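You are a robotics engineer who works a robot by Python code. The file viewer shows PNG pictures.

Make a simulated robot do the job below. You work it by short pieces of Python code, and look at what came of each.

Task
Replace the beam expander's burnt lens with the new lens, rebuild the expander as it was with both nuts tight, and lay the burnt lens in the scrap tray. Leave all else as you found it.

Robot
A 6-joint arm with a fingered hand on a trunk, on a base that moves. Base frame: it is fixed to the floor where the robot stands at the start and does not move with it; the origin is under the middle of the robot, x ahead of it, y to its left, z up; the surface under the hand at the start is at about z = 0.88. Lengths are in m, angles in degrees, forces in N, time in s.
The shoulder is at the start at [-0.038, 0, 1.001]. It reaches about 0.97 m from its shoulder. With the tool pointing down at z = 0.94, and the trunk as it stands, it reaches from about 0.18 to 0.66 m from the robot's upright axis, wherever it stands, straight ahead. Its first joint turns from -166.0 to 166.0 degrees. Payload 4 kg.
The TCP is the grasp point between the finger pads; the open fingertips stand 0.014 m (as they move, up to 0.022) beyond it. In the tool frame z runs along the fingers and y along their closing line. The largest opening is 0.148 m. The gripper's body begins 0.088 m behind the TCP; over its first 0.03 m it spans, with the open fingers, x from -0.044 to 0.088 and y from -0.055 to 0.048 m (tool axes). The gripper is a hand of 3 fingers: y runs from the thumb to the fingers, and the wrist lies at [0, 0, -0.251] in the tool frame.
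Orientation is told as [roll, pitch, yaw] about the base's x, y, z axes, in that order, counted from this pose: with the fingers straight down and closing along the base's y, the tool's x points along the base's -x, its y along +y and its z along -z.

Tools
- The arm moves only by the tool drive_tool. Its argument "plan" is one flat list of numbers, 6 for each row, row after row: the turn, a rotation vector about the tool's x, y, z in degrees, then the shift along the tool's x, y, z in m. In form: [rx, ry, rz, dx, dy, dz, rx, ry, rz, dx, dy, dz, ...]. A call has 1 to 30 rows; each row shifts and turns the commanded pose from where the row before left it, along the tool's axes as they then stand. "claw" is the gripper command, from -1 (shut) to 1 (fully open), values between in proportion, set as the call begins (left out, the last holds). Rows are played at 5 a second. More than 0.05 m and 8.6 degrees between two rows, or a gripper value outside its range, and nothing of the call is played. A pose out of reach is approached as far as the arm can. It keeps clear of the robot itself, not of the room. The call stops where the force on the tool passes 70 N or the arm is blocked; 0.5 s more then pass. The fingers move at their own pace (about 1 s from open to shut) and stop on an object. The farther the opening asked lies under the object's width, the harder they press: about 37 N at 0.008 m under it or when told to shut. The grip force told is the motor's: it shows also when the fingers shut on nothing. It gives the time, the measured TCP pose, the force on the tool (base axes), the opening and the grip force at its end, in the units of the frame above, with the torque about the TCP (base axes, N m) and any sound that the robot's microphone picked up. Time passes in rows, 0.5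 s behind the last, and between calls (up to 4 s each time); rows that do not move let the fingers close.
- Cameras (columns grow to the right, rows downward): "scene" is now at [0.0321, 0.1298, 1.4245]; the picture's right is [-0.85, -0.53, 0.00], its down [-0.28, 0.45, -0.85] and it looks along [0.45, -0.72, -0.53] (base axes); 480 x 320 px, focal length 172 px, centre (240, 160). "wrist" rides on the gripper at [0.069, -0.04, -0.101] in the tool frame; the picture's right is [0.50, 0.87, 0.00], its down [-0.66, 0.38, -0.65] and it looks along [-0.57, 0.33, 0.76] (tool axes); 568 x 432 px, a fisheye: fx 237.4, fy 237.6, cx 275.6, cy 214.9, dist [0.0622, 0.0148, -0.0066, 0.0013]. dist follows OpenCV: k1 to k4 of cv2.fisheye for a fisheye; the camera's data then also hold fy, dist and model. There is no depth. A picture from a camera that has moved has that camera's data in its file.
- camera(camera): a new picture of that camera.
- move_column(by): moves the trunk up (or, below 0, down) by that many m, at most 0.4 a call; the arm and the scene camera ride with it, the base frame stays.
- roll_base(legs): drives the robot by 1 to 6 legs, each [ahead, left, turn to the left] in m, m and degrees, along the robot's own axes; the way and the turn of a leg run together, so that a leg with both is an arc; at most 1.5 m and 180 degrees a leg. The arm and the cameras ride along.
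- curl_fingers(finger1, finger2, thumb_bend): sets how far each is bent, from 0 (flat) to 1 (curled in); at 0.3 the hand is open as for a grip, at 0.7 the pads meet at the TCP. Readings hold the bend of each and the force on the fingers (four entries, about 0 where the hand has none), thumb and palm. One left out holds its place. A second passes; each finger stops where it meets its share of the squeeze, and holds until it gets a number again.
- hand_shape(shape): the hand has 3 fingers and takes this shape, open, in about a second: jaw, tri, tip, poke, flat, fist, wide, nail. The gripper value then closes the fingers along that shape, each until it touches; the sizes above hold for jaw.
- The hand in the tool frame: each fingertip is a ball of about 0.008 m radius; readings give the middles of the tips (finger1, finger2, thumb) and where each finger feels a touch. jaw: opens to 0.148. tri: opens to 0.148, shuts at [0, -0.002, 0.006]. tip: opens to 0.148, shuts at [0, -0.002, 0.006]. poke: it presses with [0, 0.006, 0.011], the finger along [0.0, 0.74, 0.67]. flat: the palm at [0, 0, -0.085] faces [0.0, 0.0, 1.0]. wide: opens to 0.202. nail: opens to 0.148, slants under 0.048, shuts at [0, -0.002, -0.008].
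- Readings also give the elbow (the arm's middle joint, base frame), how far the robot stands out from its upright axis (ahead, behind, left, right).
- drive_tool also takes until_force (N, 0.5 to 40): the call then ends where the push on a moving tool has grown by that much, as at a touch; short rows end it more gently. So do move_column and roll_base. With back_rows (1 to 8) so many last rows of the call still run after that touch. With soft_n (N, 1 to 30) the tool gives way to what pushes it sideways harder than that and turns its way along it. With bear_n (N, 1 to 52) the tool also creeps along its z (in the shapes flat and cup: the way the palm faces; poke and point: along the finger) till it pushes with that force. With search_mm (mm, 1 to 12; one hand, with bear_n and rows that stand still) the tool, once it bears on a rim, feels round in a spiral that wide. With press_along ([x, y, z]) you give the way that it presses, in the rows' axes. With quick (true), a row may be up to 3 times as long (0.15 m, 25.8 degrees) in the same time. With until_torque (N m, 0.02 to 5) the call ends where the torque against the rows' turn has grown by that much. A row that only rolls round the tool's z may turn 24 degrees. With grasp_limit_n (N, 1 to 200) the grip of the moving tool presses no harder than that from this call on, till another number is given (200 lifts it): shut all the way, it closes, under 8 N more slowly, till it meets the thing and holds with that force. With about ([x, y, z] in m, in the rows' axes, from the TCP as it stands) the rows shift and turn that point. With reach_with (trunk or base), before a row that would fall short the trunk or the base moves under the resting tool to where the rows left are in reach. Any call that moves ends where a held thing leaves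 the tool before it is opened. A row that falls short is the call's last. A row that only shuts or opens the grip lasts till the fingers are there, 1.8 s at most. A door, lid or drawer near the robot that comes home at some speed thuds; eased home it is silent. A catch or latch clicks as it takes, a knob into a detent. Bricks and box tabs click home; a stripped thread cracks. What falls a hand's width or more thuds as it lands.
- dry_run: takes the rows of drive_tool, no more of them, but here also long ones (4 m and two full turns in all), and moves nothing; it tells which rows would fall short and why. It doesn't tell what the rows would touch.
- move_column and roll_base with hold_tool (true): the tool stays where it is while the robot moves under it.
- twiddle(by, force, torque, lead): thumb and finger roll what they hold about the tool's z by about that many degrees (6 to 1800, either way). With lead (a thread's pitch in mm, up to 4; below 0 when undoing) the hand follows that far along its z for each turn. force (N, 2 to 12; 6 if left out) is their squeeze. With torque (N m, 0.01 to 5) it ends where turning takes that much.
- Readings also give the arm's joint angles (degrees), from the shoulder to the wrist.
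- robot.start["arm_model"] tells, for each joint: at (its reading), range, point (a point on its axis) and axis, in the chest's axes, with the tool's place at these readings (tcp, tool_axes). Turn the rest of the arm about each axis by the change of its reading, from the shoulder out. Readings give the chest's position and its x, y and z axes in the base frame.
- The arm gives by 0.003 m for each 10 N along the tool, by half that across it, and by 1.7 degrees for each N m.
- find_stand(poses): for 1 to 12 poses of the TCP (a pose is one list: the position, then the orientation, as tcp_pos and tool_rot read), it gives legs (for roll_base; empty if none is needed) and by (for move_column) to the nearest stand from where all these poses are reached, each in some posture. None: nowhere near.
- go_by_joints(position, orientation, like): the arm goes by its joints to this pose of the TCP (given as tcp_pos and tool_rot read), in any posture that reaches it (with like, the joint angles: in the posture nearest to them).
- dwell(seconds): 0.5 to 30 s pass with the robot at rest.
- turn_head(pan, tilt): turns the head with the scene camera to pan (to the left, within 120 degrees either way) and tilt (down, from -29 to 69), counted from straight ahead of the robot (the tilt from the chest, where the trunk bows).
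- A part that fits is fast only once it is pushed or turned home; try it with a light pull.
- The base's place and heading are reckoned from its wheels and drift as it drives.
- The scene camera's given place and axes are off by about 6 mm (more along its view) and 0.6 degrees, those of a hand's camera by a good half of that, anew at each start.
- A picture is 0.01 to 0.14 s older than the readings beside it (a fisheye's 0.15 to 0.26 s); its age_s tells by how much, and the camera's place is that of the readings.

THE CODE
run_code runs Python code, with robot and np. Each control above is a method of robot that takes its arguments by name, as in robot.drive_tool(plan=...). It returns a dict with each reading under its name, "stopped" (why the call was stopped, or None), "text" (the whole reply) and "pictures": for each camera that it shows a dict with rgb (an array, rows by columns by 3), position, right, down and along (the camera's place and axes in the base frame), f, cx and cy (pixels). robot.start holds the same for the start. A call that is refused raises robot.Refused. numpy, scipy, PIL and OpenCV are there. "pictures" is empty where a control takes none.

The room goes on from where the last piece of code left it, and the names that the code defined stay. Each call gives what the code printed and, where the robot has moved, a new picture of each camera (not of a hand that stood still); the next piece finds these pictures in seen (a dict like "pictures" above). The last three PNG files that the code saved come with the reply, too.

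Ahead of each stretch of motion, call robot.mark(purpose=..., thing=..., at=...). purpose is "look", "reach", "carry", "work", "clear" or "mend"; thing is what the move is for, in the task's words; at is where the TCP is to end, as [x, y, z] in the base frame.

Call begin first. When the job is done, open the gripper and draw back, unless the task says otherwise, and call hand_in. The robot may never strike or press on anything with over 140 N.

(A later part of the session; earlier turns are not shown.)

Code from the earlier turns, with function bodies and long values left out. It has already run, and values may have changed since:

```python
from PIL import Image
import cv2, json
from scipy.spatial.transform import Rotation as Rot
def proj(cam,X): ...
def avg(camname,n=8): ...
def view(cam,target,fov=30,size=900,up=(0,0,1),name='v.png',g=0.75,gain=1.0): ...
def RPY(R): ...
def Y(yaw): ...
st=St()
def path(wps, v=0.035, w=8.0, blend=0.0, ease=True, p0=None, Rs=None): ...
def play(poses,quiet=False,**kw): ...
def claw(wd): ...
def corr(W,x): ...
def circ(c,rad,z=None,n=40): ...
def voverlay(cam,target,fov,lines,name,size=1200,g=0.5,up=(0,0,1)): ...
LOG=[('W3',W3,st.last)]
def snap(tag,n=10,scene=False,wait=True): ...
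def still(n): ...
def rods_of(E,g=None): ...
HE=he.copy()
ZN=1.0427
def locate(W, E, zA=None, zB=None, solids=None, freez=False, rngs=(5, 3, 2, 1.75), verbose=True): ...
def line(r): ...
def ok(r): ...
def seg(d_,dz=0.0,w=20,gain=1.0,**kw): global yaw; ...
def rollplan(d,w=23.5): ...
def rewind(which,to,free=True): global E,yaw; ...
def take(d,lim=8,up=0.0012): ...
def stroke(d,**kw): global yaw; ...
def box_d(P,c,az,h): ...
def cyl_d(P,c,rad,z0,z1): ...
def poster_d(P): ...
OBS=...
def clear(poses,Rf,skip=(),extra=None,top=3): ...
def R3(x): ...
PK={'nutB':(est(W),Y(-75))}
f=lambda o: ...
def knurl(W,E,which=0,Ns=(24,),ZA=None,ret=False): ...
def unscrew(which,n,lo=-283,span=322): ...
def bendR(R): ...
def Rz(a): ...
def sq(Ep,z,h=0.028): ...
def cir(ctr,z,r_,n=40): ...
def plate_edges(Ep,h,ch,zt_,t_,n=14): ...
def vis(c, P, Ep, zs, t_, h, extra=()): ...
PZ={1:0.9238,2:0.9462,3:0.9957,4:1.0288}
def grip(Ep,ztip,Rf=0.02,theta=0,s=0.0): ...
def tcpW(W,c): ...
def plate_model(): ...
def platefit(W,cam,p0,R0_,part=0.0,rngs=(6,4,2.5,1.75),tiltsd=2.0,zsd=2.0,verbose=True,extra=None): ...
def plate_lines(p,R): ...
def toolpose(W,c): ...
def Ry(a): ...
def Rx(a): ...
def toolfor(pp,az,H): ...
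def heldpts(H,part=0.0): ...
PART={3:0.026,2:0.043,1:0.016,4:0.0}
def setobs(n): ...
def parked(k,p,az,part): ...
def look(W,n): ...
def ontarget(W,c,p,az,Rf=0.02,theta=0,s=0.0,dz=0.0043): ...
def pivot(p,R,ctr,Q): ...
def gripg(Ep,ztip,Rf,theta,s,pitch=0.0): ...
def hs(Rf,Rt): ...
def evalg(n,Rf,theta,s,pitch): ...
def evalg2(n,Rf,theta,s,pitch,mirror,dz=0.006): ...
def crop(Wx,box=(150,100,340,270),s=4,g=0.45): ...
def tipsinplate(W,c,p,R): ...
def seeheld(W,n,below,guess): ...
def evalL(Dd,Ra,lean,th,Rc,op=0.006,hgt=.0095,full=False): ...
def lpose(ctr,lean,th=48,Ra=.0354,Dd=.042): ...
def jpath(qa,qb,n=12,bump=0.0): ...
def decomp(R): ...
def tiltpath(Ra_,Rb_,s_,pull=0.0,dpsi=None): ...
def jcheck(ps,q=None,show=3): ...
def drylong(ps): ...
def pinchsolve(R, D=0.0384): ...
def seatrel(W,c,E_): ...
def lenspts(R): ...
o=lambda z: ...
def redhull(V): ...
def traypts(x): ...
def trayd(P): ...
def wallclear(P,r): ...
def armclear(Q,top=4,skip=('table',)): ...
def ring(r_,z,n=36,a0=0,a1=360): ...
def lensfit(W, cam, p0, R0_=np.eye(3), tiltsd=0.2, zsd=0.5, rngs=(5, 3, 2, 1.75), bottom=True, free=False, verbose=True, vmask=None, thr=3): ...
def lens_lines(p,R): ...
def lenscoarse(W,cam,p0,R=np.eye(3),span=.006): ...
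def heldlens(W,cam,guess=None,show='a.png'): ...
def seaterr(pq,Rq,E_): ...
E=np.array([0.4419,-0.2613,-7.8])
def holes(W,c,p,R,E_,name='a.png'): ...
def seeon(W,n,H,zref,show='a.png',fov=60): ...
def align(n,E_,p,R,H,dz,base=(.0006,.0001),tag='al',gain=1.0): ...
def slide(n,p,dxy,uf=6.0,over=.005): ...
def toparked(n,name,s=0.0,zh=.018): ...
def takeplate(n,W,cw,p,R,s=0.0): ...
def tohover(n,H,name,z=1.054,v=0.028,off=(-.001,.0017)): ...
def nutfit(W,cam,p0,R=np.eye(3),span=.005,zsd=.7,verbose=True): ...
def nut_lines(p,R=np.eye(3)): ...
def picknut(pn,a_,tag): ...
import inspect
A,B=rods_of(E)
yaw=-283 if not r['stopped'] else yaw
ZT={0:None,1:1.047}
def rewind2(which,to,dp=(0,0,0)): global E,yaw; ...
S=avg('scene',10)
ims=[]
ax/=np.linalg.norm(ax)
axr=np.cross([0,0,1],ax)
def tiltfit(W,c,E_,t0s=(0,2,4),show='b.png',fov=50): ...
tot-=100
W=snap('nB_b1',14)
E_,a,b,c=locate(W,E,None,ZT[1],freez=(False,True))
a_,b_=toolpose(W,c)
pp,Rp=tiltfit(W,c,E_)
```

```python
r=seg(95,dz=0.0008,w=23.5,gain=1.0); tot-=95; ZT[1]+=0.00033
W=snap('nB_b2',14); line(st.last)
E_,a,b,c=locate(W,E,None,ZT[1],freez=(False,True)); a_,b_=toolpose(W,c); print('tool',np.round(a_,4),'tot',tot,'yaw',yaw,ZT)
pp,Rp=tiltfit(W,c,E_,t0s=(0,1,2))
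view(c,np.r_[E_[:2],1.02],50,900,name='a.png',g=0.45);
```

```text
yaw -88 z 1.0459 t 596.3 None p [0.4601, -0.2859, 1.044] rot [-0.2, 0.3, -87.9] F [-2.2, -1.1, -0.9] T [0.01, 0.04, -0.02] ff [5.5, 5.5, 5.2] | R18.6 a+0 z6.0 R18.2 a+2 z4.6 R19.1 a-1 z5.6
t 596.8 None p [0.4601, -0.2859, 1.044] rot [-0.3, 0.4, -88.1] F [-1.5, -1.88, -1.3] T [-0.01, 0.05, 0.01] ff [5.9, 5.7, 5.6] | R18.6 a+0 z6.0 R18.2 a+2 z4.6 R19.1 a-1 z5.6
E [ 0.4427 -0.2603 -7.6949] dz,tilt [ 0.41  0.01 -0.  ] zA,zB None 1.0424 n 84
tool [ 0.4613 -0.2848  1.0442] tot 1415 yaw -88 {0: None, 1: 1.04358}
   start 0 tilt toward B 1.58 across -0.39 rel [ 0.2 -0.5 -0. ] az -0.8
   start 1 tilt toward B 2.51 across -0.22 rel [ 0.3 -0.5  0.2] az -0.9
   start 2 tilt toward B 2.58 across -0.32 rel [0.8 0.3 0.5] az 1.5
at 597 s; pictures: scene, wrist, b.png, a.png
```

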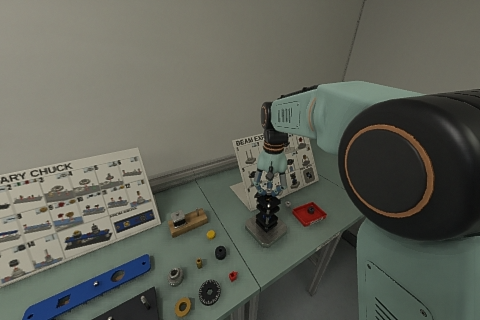

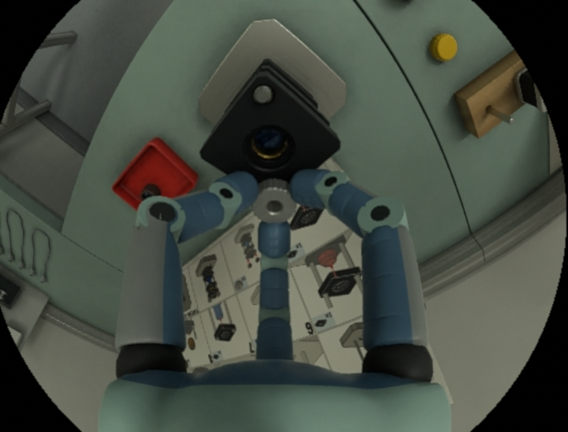

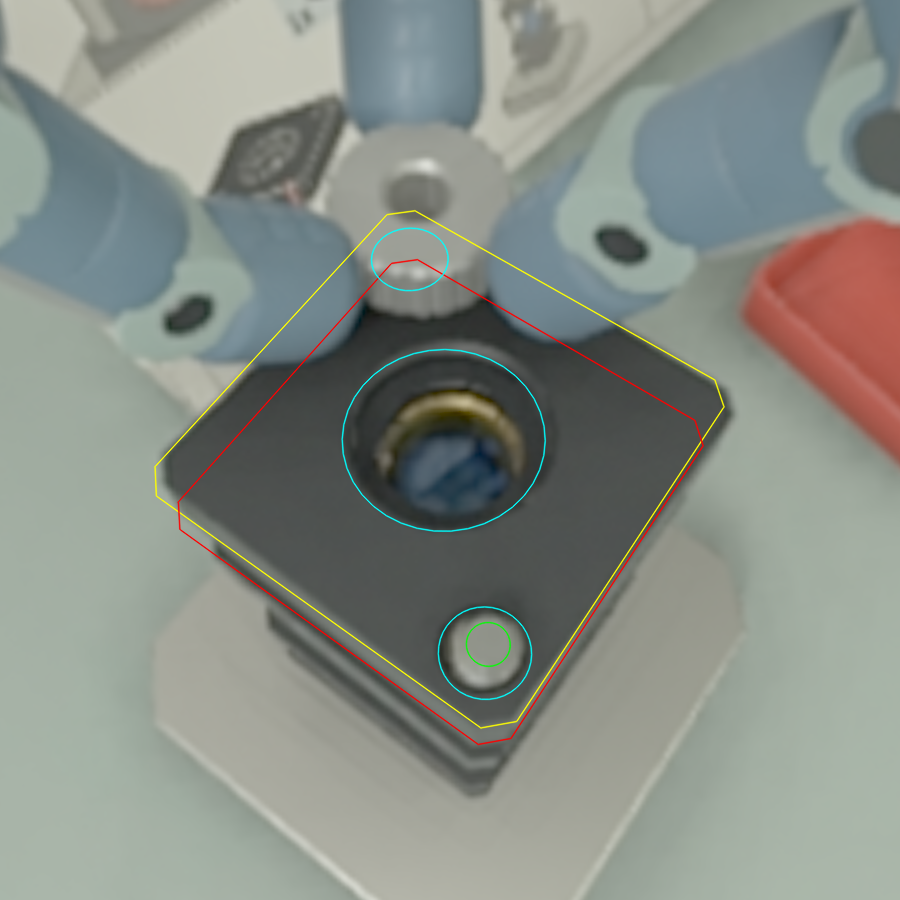

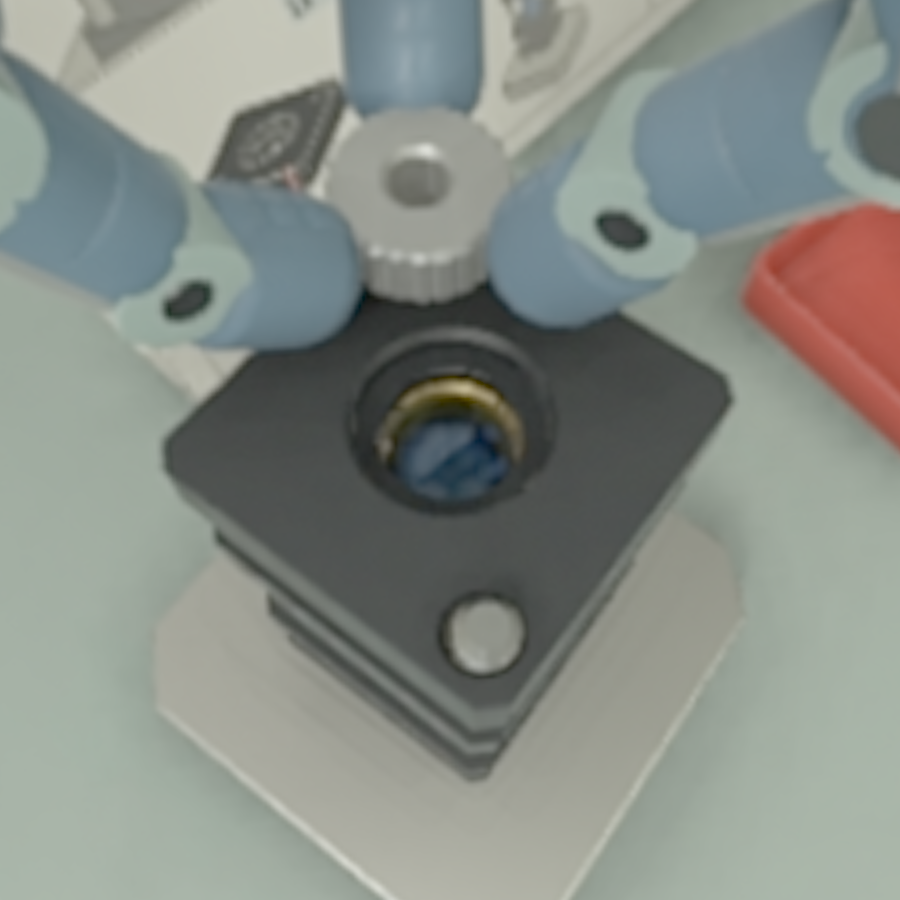

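```python
r=seg(90,dz=0.0005,w=23.5,gain=1.0); tot-=90; ZT[1]+=0.00031
W=snap('nB_b3',14); line(st.last)
E_,a,b,c=locate(W,E,None,ZT[1],freez=(False,True)); a_,b_=toolpose(W,c); print('tool',np.round(a_,4),'tot',tot,'yaw',yaw,ZT)
pp,Rp=tiltfit(W,c,E_,t0s=(2,1,0))
view(c,np.r_[E_[:2],1.02],50,900,name='a.png',g=0.45);
```

```text
yaw 2 z 1.0463 t 598.1 None p [0.4597, -0.2855, 1.0455] rot [0.3, 0.0, 2.5] F [3.4, -0.6, -1.8] T [-0.05, 0.02, 0.0] ff [5.2, 6.4, 5.4] | R17.8 a-1 z6.5 R18.2 a+2 z4.6 R18.1 a+1 z4.8
t 598.6 None p [0.4597, -0.2856, 1.0455] rot [0.2, 0.0, 2.5] F [2.3, -0.97, -1.68] T [-0.04, -0.01, -0.04] ff [5.3, 6.7, 5.2] | R17.8 a-1 z6.5 R18.2 a+2 z4.6 R18.1 a+1 z4.8
E [ 0.4424 -0.2614 -7.9793] dz,tilt [ 0.29 -0.02 -0.03] zA,zB None 1.0433 n 89
tool [ 0.4605 -0.285   1.0457] tot 1325 yaw 2 {0: None, 1: 1.04389}
   start 2 tilt toward B 2.02 across -0.44 rel [-0.7 -0.8  1. ] az -0.5
   start 1 tilt toward B 1.92 across -0.49 rel [-0.7 -0.7  0.9] az -0.6
   start 0 tilt toward B 1.67 across -0.60 rel [-0.6 -0.7  0.7] az -0.7
at 599 s; pictures: scene, wrist, b.png, a.png
```

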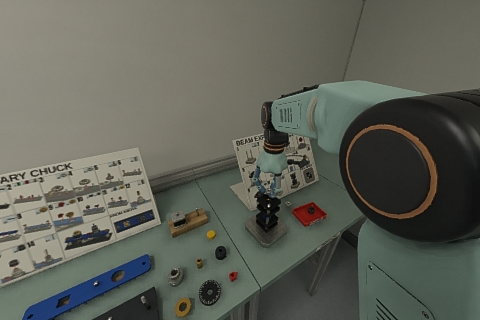

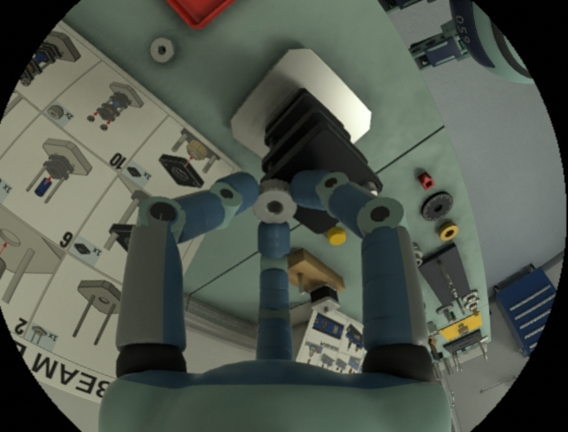

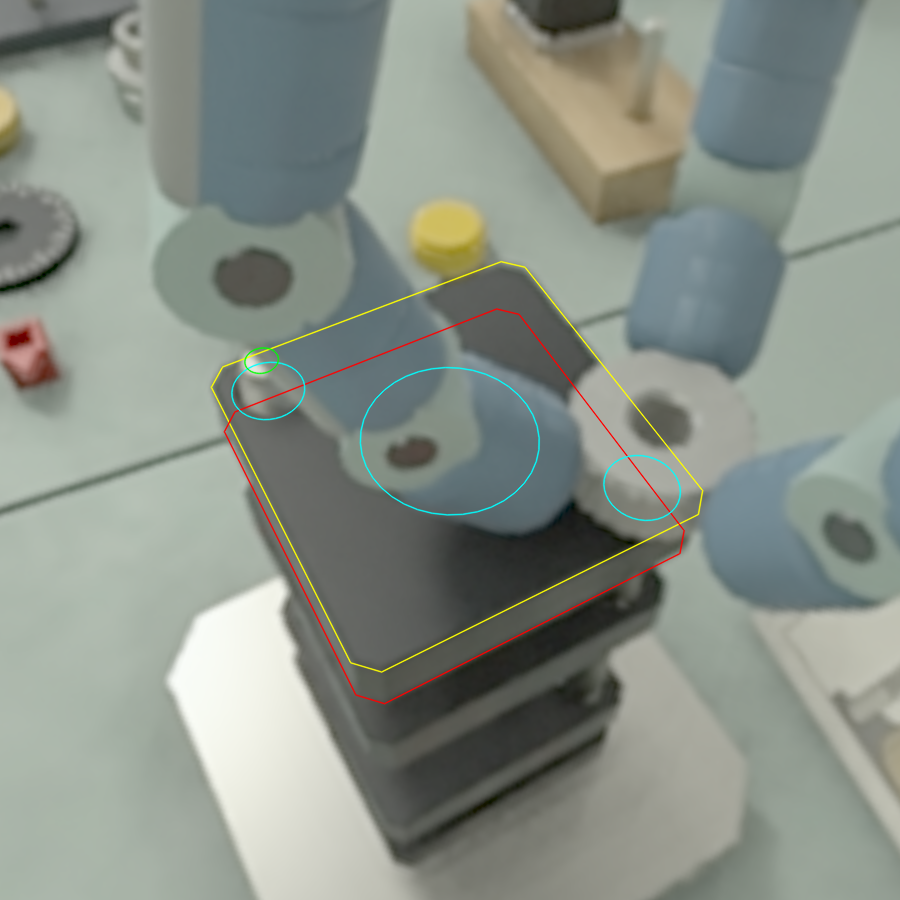

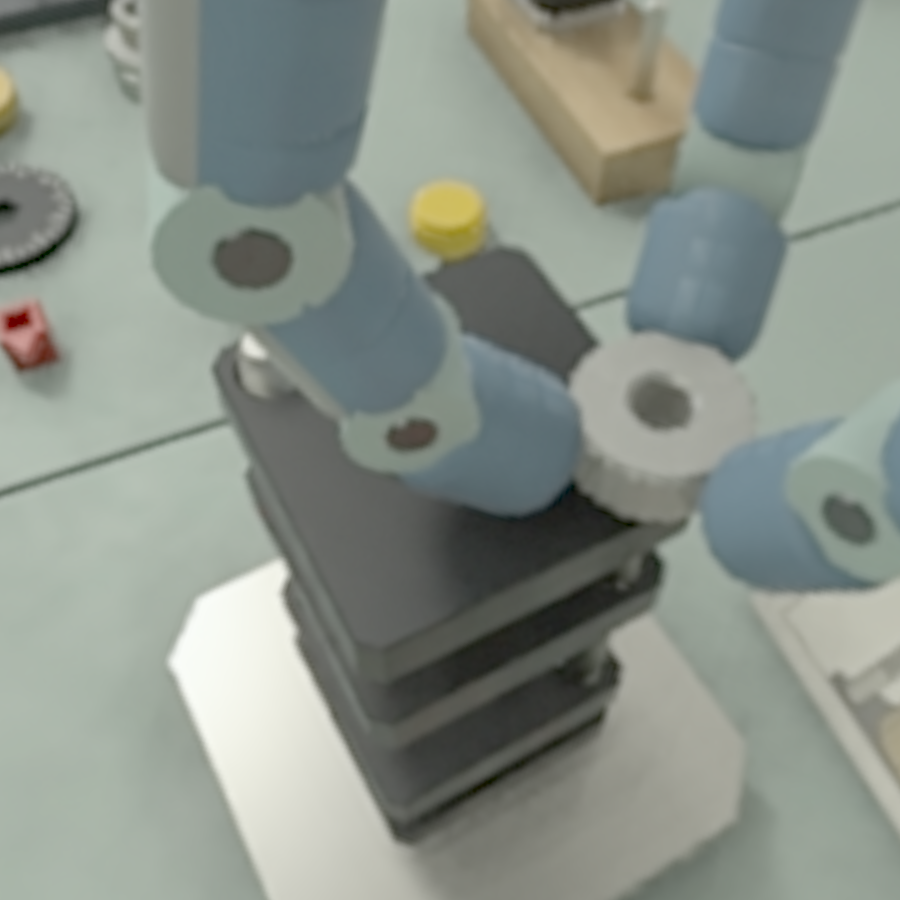

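```python
ims=[]
for i in (50,51,52,len(LOG)-1):
    tag,W_,rd=LOG[i]; W_['rd']=W_.get('rd',rd)
    E0,a0,b0,c0=locate(W_,E,ZN if i<60 else None,1.0435,freez=(True,True),verbose=False)
    print(i,tag,'yaw',rd['tool_rot'][2],'zA',a0 and round(a0,4),'zB',round(b0,4),np.round(E0,4))
    tiltfit(W_,c0,E0,t0s=(0,2),show=None)
    V=view(c0,np.r_[E0[:2],1.015],42,700,name=None,g=0.4); im=V['rgb'].copy()
    for ln in plate_lines(np.r_[E0[:2],PZ[4]],Rz(E0[2]))[:2]:
        if isinstance(ln,tuple): ln=ln[0]
        cv2.polylines(im,[np.round(proj(V,np.asarray(ln))*16).astype(np.int32)],False,(255,255,0),1,cv2.LINE_AA,4)
    ims.append(im)
Image.fromarray(np.vstack([np.hstack(ims[:2]),np.hstack(ims[2:4])])).save('a.png')
```

```text
50 sB yaw -6.7 zA 1.0434 zB 1.0421 [ 0.4415 -0.262  -8.0949]
   start 0 tilt toward B -0.04 across -0.62 rel [-0.7 -0.8 -0.5] az 0.4
   start 2 tilt toward B 0.09 across -0.56 rel [-0.7 -0.8 -0.4] az 0.4
51 sB yaw 0.8 zA 1.0436 zB 1.0426 [ 0.4422 -0.2613 -8.0793]
   start 0 tilt toward B 0.47 across -0.39 rel [-0.9 -0.8  0.2] az 0.8
   start 2 tilt toward B 1.08 across -0.12 rel [-1.1 -1.   0.8] az 1.0
52 sB yaw 7.4 zA 1.0441 zB 1.0429 [ 0.4417 -0.2608 -8.1504]
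   start 0 tilt toward B 0.25 across 0.24 rel [-0.2 -0.7 -0.1] az 0.5
   start 2 tilt toward B 1.33 across 1.08 rel [ 0.1 -0.8  0.3] az 1.1
172 nB_b3 yaw 2.5 zA None zB 1.0432 [ 0.4424 -0.2614 -7.9772]
   start 0 tilt toward B 1.67 across -0.61 rel [-0.6 -0.7  0.7] az -0.7
   start 2 tilt toward B 2.02 across -0.44 rel [-0.7 -0.8  1. ] az -0.5
at 599 s; pictures: a.png
```

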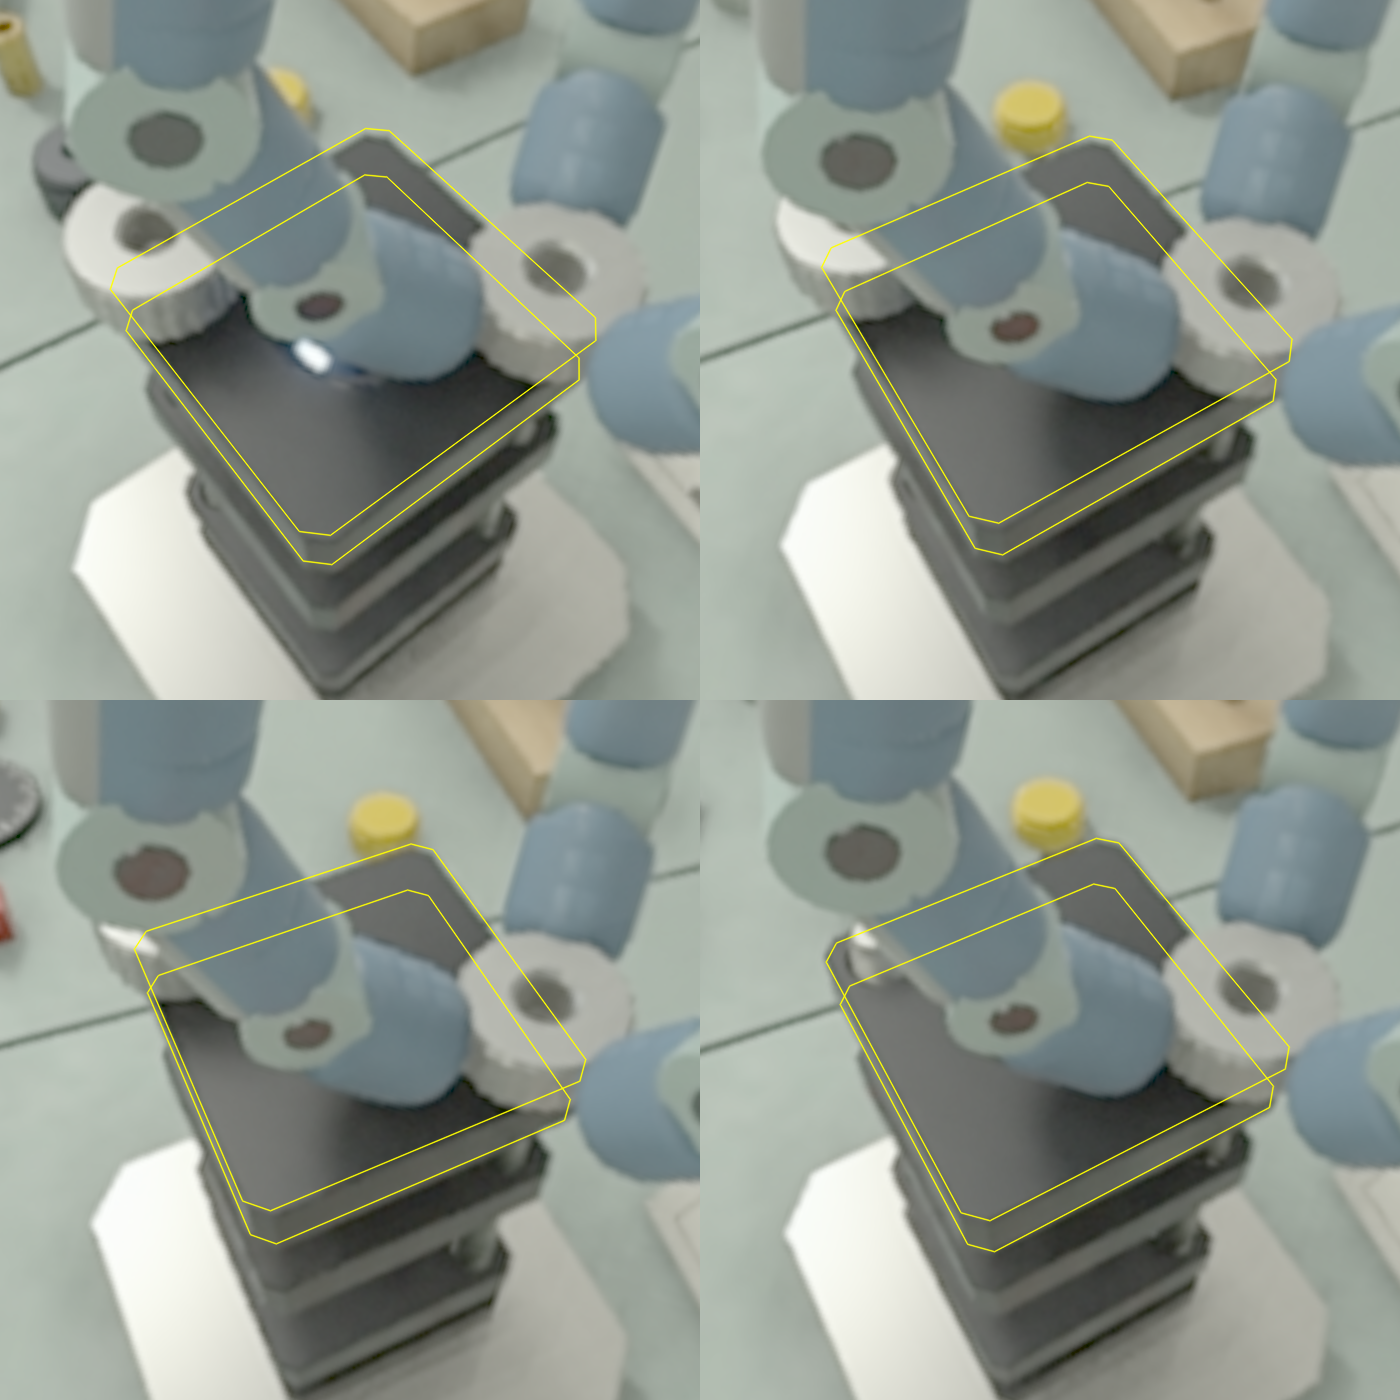

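```python
ims=[]
A_,B_=rods_of(E_)
V=view(c,np.r_[A_,1.03],14,600,name=None,g=0.4); im=V['rgb'].copy(); ims.append(im.copy())
for ln in plate_lines(np.r_[E_[:2],PZ[4]],Rz(E_[2]))+[circ(A_,.0025,1.037),circ(A_,.004,1.029)]:
    if isinstance(ln,tuple): ln=ln[0]
    cv2.polylines(im,[np.round(proj(V,np.asarray(ln))*16).astype(np.int32)],False,(255,255,0),1,cv2.LINE_AA,4)
ims.append(im)
Image.fromarray(np.hstack(ims)).save('a.png')
S2=avg('scene',16)
Image.fromarray(np.hstack([view(s_,np.r_[E_[:2],1.0],14,700,name=None,g=0.5)['rgb'] for s_ in (S,S2)])).save('b.png')
```

```text
at 599 s; pictures: a.png, b.png
```

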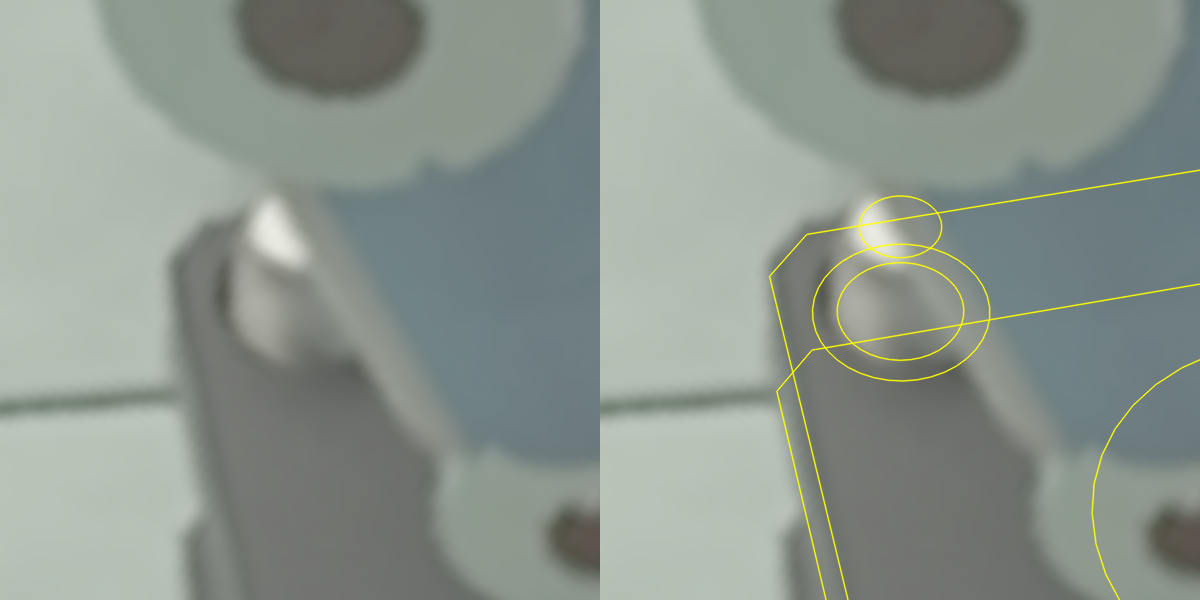

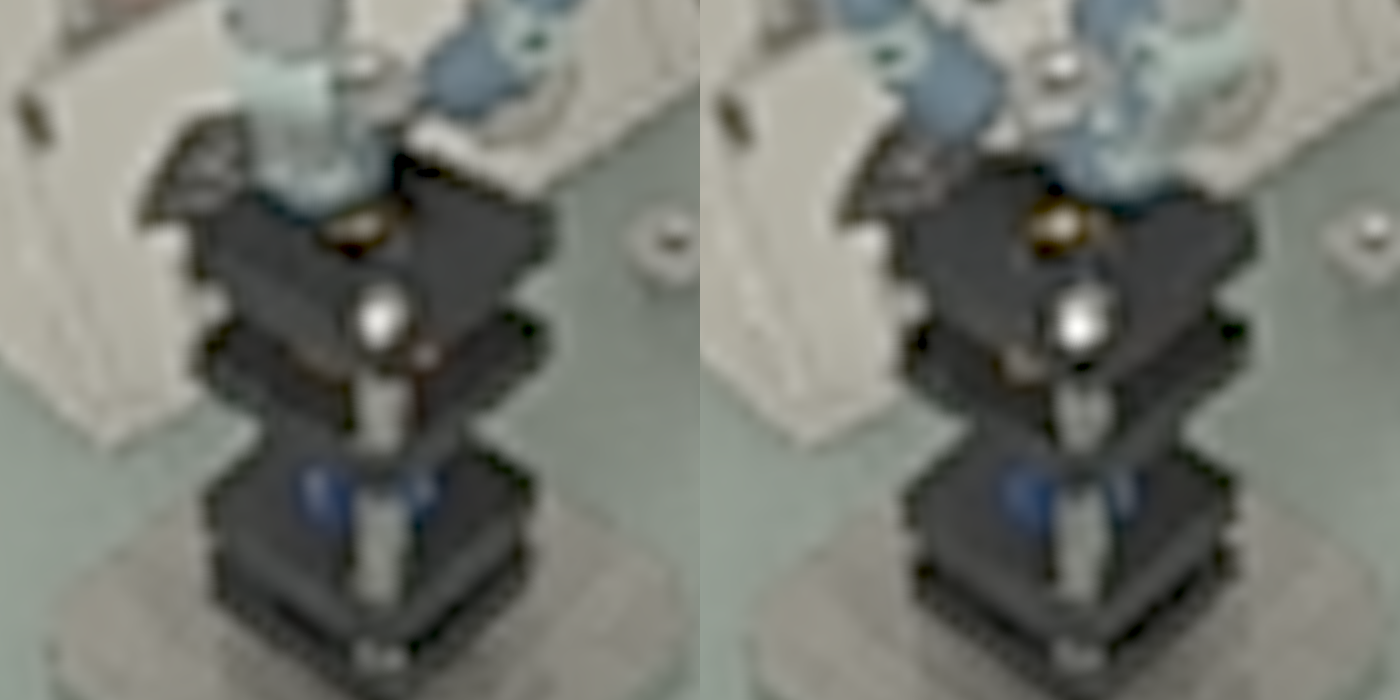

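```python
r=seg(37,dz=0.0,w=23.5,gain=1.0); tot-=37; ZT[1]+=0.00013
W=snap('nB_b4',14); line(st.last)
ims=[]
for i in (166,168,len(LOG)-1):
    tag,W_,rd=LOG[i]
    E0,a0,b0,c0=locate(W_,E,None,1.044,freez=(False,True),verbose=False)
    print(i,tag,'yaw',rd['tool_rot'][2],'zB',round(b0,4),np.round(E0,4))
    tiltfit(W_,c0,E0,t0s=(0,2),show=None)
    V=view(c0,np.r_[E0[:2],1.025],42,600,name=None,g=0.4); im=V['rgb'].copy()
    V2=view(c0,np.r_[rods_of(E0)[0],1.03],14,600,name=None,g=0.4); im2=V2['rgb'].copy()
    for ln in plate_lines(np.r_[E0[:2],PZ[4]],Rz(E0[2]))[:2]:
        if isinstance(ln,tuple): ln=ln[0]
        cv2.polylines(im,[np.round(proj(V,np.asarray(ln))*16).astype(np.int32)],False,(255,255,0),1,cv2.LINE_AA,4)
    ims.append(np.vstack([im,im2]))
Image.fromarray(np.hstack(ims)).save('a.png')
```

```text
yaw 39 z 1.0460 t 599.5 None p [0.4597, -0.2853, 1.0453] rot [0.1, 0.0, 39.2] F [3.5, -0.7, -0.5] T [-0.04, -0.02, 0.0] ff [5.6, 6.2, 6.2] | R17.8 a-1 z6.5 R18.2 a+2 z4.6 R19.1 a+0 z5.1
t 600.0 None p [0.4596, -0.2853, 1.0453] rot [0.0, 0.0, 39.2] F [2.81, -0.75, -0.13] T [-0.01, -0.01, -0.03] ff [5.6, 6.2, 6.3] | R17.8 a-1 z6.5 R18.2 a+2 z4.6 R19.1 a+0 z5.1
166 rw yaw 39.0 zB 1.0456 [ 0.4427 -0.2602 -8.3866]
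   start 0 tilt toward B -0.20 across -0.94 rel [-0.9 -0.4  0.2] az -0.1
   start 2 tilt toward B 0.02 across -0.36 rel [-1.  -0.5  0.4] az 0.3
168 rw yaw 39.1 zB 1.0444 [ 0.4426 -0.2608 -7.9311]
   start 0 tilt toward B 1.37 across -0.98 rel [ 0.2 -0.1  0.2] az -0.1
   start 2 tilt toward B 1.00 across -0.63 rel [-0.1 -0.4  0.8] az -0.1
173 nB_b4 yaw 39.2 zB 1.0433 [ 0.442  -0.2602 -8.1095]
   start 0 tilt toward B 0.63 across -0.17 rel [-0.2 -0.8  0.4] az -0.9
   start 2 tilt toward B 0.45 across 0.58 rel [ 0.7 -1.5  1.2] az -0.6
at 600 s; pictures: scene, wrist, a.png
```

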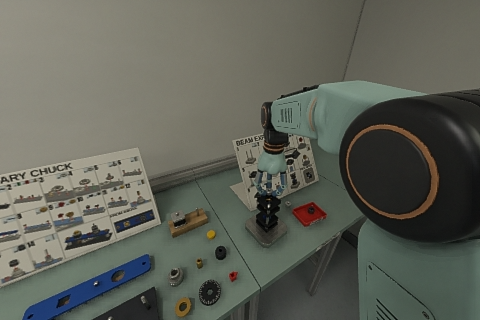

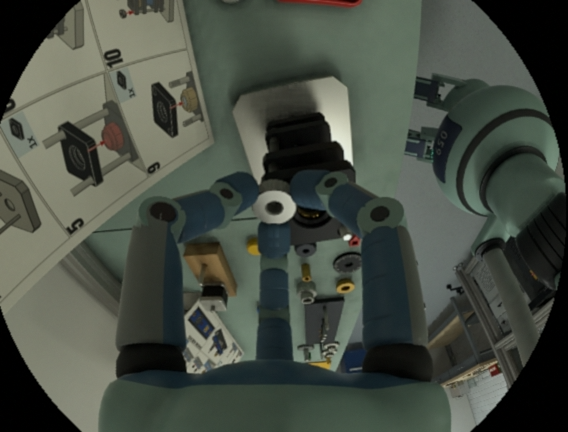

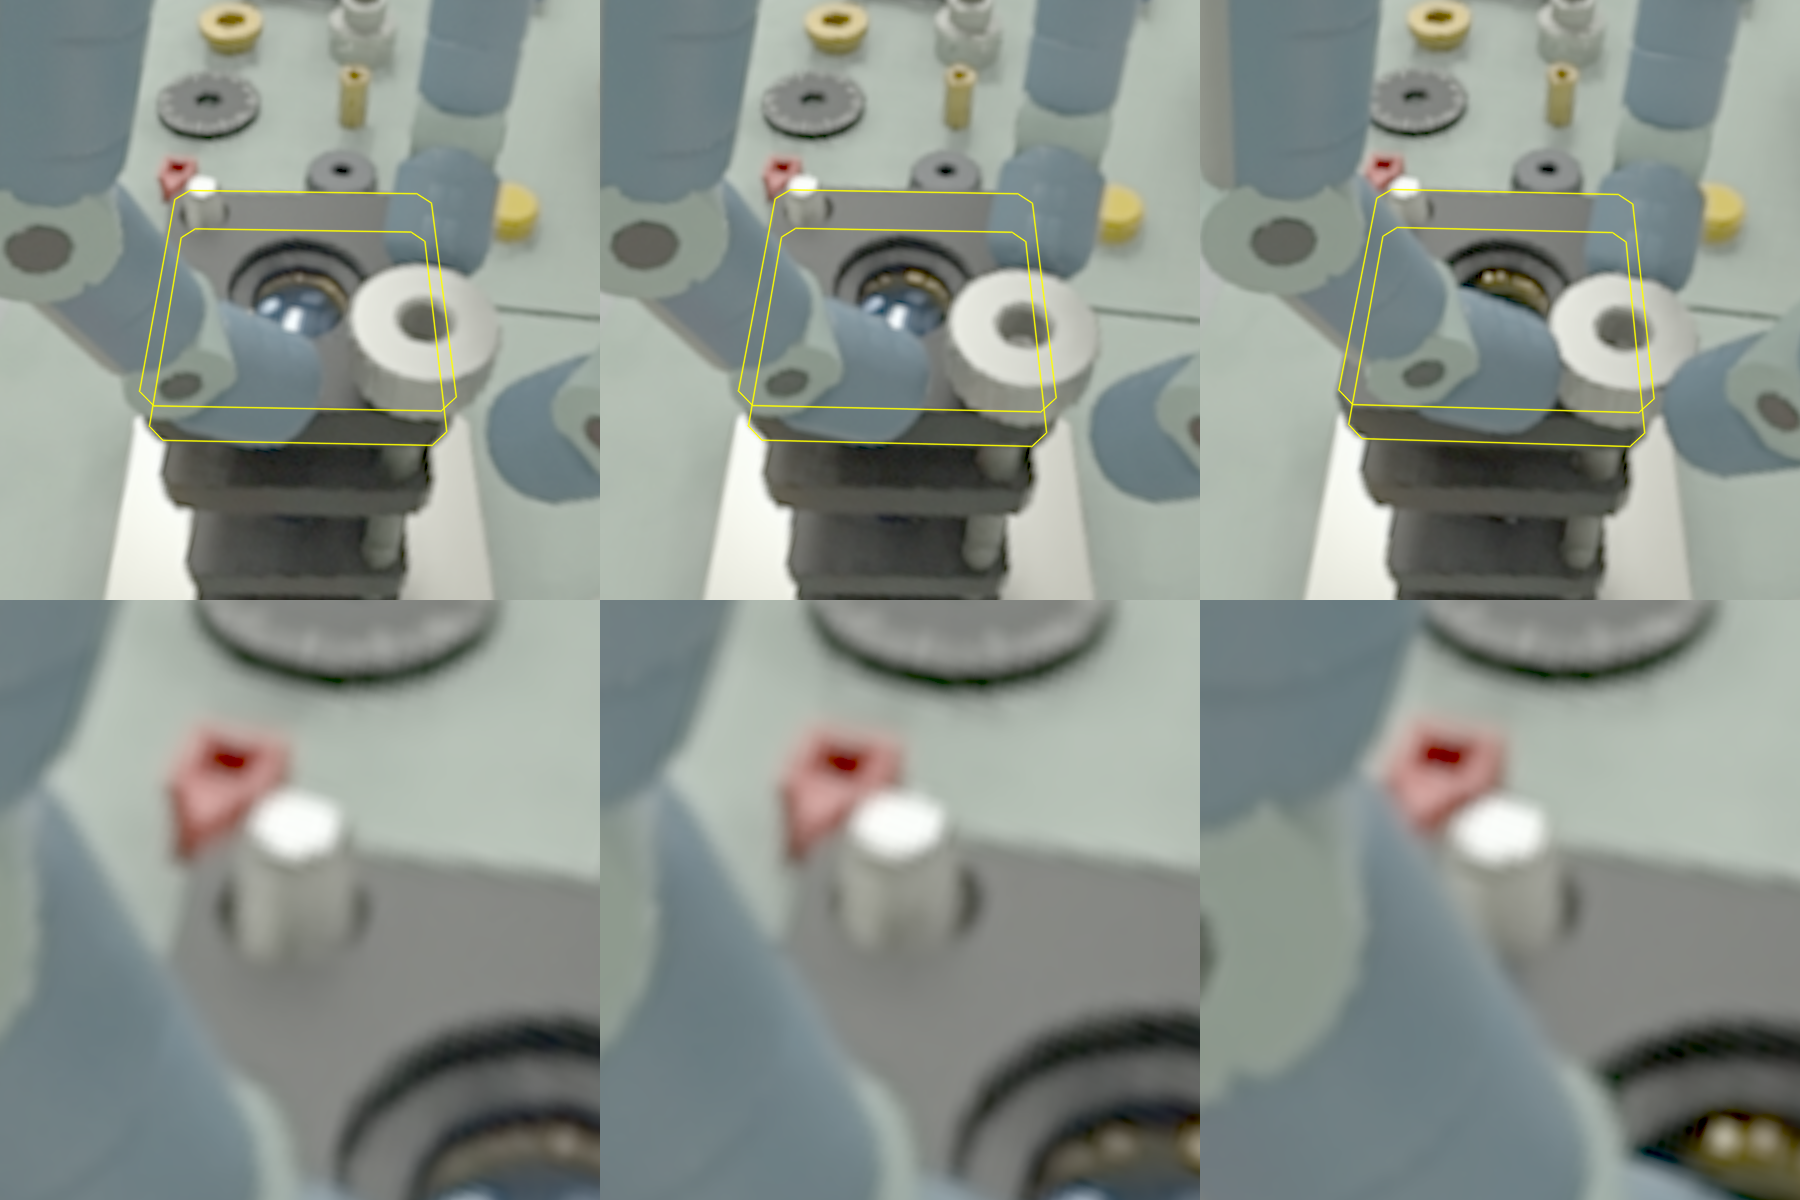

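```python
pa=PK['nutA'][0].copy()
OBS['nutB']=lambda P: cyl_d(P,B,.0127,1.029,1.0445)
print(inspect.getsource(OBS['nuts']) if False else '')
wps=[(st.p+[0,0,.024],Y(39)),(np.r_[pa[:2]+[0.003,0.03],1.045],Y(22)),(np.r_[pa[:2],0.975],Y(12)),(np.r_[pa[:2],0.921],Y(12))]
ps=path(wps,v=0.033,w=8,blend=0.9)
clear(ps[2:],R3(.027),top=7); clear([(np.r_[pa[:2],0.8965],Y(12))],R3(.027),top=5)
Q=jcheck(ps); armclear(Q); drylong(ps)
for p,R in ps: print(np.round(p,3),np.round(RPY(R),0))
```

```text
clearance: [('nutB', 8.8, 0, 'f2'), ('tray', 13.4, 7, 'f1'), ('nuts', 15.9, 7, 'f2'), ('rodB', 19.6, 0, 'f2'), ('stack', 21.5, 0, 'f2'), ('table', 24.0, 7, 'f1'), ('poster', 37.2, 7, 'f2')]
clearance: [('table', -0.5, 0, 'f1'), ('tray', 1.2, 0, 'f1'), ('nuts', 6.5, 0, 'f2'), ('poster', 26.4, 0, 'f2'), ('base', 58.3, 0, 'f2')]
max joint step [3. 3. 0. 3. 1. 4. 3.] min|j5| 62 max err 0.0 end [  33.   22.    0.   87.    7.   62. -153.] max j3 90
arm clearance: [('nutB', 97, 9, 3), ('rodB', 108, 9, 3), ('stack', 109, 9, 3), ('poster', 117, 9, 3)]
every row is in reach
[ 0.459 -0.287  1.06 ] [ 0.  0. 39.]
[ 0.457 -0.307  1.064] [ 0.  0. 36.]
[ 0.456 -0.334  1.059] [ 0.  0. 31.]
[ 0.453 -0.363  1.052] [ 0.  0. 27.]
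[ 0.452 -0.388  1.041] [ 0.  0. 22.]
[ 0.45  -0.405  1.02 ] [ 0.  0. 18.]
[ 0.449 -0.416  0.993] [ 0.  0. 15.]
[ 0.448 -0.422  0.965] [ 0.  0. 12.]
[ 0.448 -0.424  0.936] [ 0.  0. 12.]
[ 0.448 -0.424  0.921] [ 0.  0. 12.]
at 600 s; pictures: scene, wrist
```

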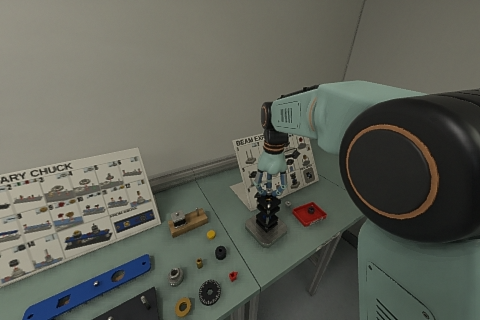

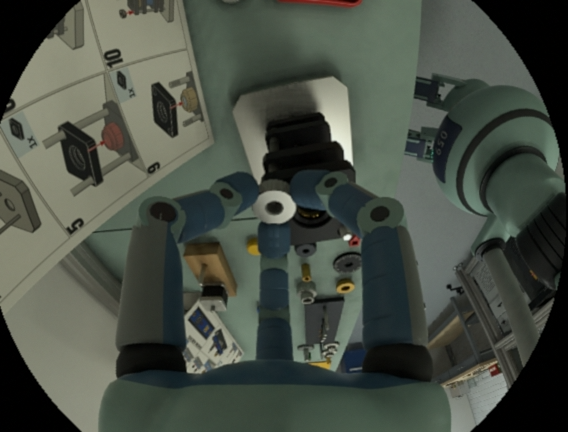

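```python
for y_ in (0,-15,-30,-45,-60,-75):
    print(y_,end=' '); clear([(np.r_[pa[:2],0.8965],Y(y_))],R3(.027),skip=('table','nuts'),top=3)
```

```text
0 clearance: [('tray', 2.0, 0, 'f1'), ('poster', 21.9, 0, 'f2'), ('base', 66.0, 0, 'f2')]
-15 clearance: [('tray', 4.9, 0, 'f1'), ('poster', 17.6, 0, 'f2'), ('base', 65.7, 0, 'f1')]
-30 clearance: [('tray', 11.5, 0, 'f1'), ('poster', 15.0, 0, 'f2'), ('base', 56.9, 0, 'f1')]
-45 clearance: [('poster', 14.1, 0, 'f2'), ('tray', 17.7, 0, 'th'), ('base', 51.0, 0, 'f1')]
-60 clearance: [('tray', 10.7, 0, 'th'), ('poster', 15.1, 0, 'f2'), ('base', 48.0, 0, 'f1')]
-75 clearance: [('tray', 5.4, 0, 'th'), ('poster', 17.8, 0, 'f2'), ('base', 47.9, 0, 'f1')]
at 600 s; pictures: none, as the robot has not moved
```

```python
robot.mark(purpose='clear',thing='nut',at=[float(B[0]),float(B[1]),1.07])
r=play(still(1),quiet=True,claw=claw(0.036)); line(r)
assert not r['stopped']
robot.mark(purpose='reach',thing='nut',at=[float(pa[0]),float(pa[1]),0.897])
wps=[(st.p+[0,0,.028],Y(34)),(np.r_[pa[:2]+[0.002,0.035],1.05],Y(-5)),(np.r_[pa[:2],0.975],Y(-34)),(np.r_[pa[:2],0.921],Y(-40))]
ps=[(st.p+[0,0,.008],st.R)]; ps+=path(wps,v=0.033,w=8,blend=0.8,p0=ps[0][0])
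clear(ps[2:],R3(.027),top=5)
r=play(ps); yaw=-40
if not r['stopped']:
    W=snap('nA_hover',12); cw=corr(W,HE); a_,b_=toolpose(W,cw); pn=nutfit(W,cw,np.r_[pa[:2],.8955]); print('tool',np.round(a_,4),'nut - tool',np.round((pn-a_)*1e3,1))
    voverlay(cw,pn,40,nut_lines(pn),'a.png',size=700,g=0.7)
```

```text
t 601.6 None p [0.4586, -0.2839, 1.0448] rot [0.0, 0.0, 39.2] F [0.79, -0.06, -0.87] T [-0.01, -0.01, 0.04] ff [0.0, 0.1, 0.1] | R25.7 a-1 z5.9 R26.4 a+0 z5.5 R26.0 a+0 z6.1
clearance: [('nutB', 10.1, 1, 'f2'), ('nuts', 15.9, 10, 'f2'), ('rodB', 19.3, 0, 'f2'), ('tray', 23.2, 10, 'f1'), ('table', 24.0, 10, 'f1')]
time=604.7 | stopped=None | tcp_pos=[0.4492, -0.4227, 0.9193] | tool_rot=[0.3, 0.3, -39.9] | force=[0.8, -1.1, 0.5] | torque=[0.02, -0.01, -0.01] | width=0.0371 | gripper_force=0.1 | bend=[0.6, 0.6, 0.6] | finger forces=[0.0, 0.0, 0.0, 0.0, 0.0, 0.0] | fingertips=[[0.0224, 0.0125, 0.0059], [-0.0229, 0.0132, 0.0055], [0.0, -0.026, 0.0061]] | joint angles=[33.3, 21.9, 0.0, 86.9, 7.3, 62.2, -101.2]
   >> ["joints allow a turn about the tool's z of: [270.0, -70.0]"]
   cmd-meas mm [-1.  -1.4  1.7] deg [-0.42 -0.04 -0.1 ]
nut top [ 0.4476 -0.4248  0.896 ] n 68 x [-0.1 -0.2  0.5]
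tool [ 0.4477 -0.4225  0.9199] nut - tool [ -0.1  -2.3 -23.9]
at 605 s; pictures: scene, wrist, a.png
```

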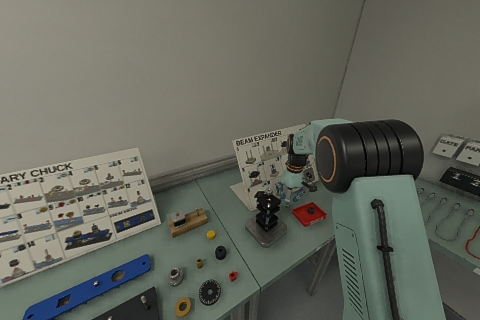

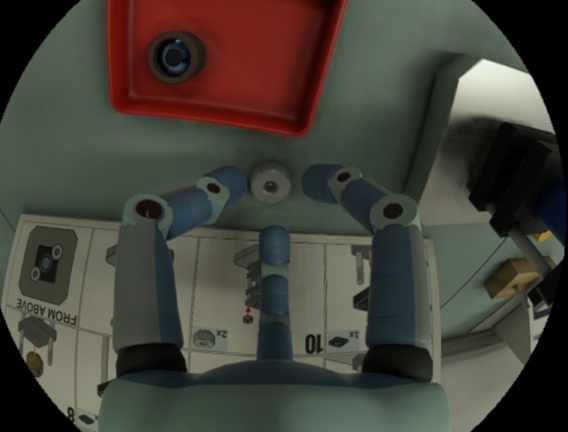

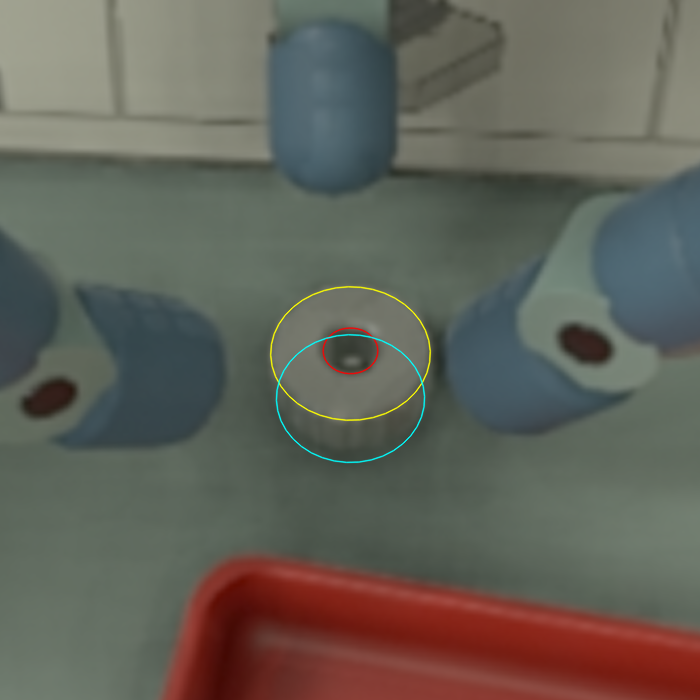

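```python
HN=picknut(pn,a_,'nA_grip')
```

```text
t 606.5 None p [0.4478, -0.4246, 0.8956] rot [0.3, 0.3, -39.8] F [-0.4, 0.9, 0.3] T [0.02, 0.02, 0.0] ff [0.0, 0.1, 0.0] | R25.7 a-1 z5.9 R26.4 a+0 z5.5 R26.0 a+0 z6.1
t 607.5 None p [0.4477, -0.4246, 0.8958] rot [0.3, 0.3, -39.8] F [0.0, -0.15, 0.51] T [0.03, 0.0, 0.03] ff [5.2, 5.4, 4.7] | R20.4 a-0 z4.9 R18.7 a-1 z6.2 R17.0 a-0 z4.9
t 608.0 None p [0.4477, -0.4245, 0.8958] rot [0.3, 0.3, -39.8] F [-0.33, -0.11, 0.26] T [0.01, 0.03, -0.01] ff [5.2, 5.3, 4.7] | R20.4 a-0 z4.9 R18.7 a-1 z6.2 R17.0 a-0 z4.9
nut top [ 0.4476 -0.4229  0.896 ] n 34 x [-0.7  0.1  0.5]
nut in tool [0.8 1.5 1.2]
at 608 s; pictures: scene, wrist, a.png
```

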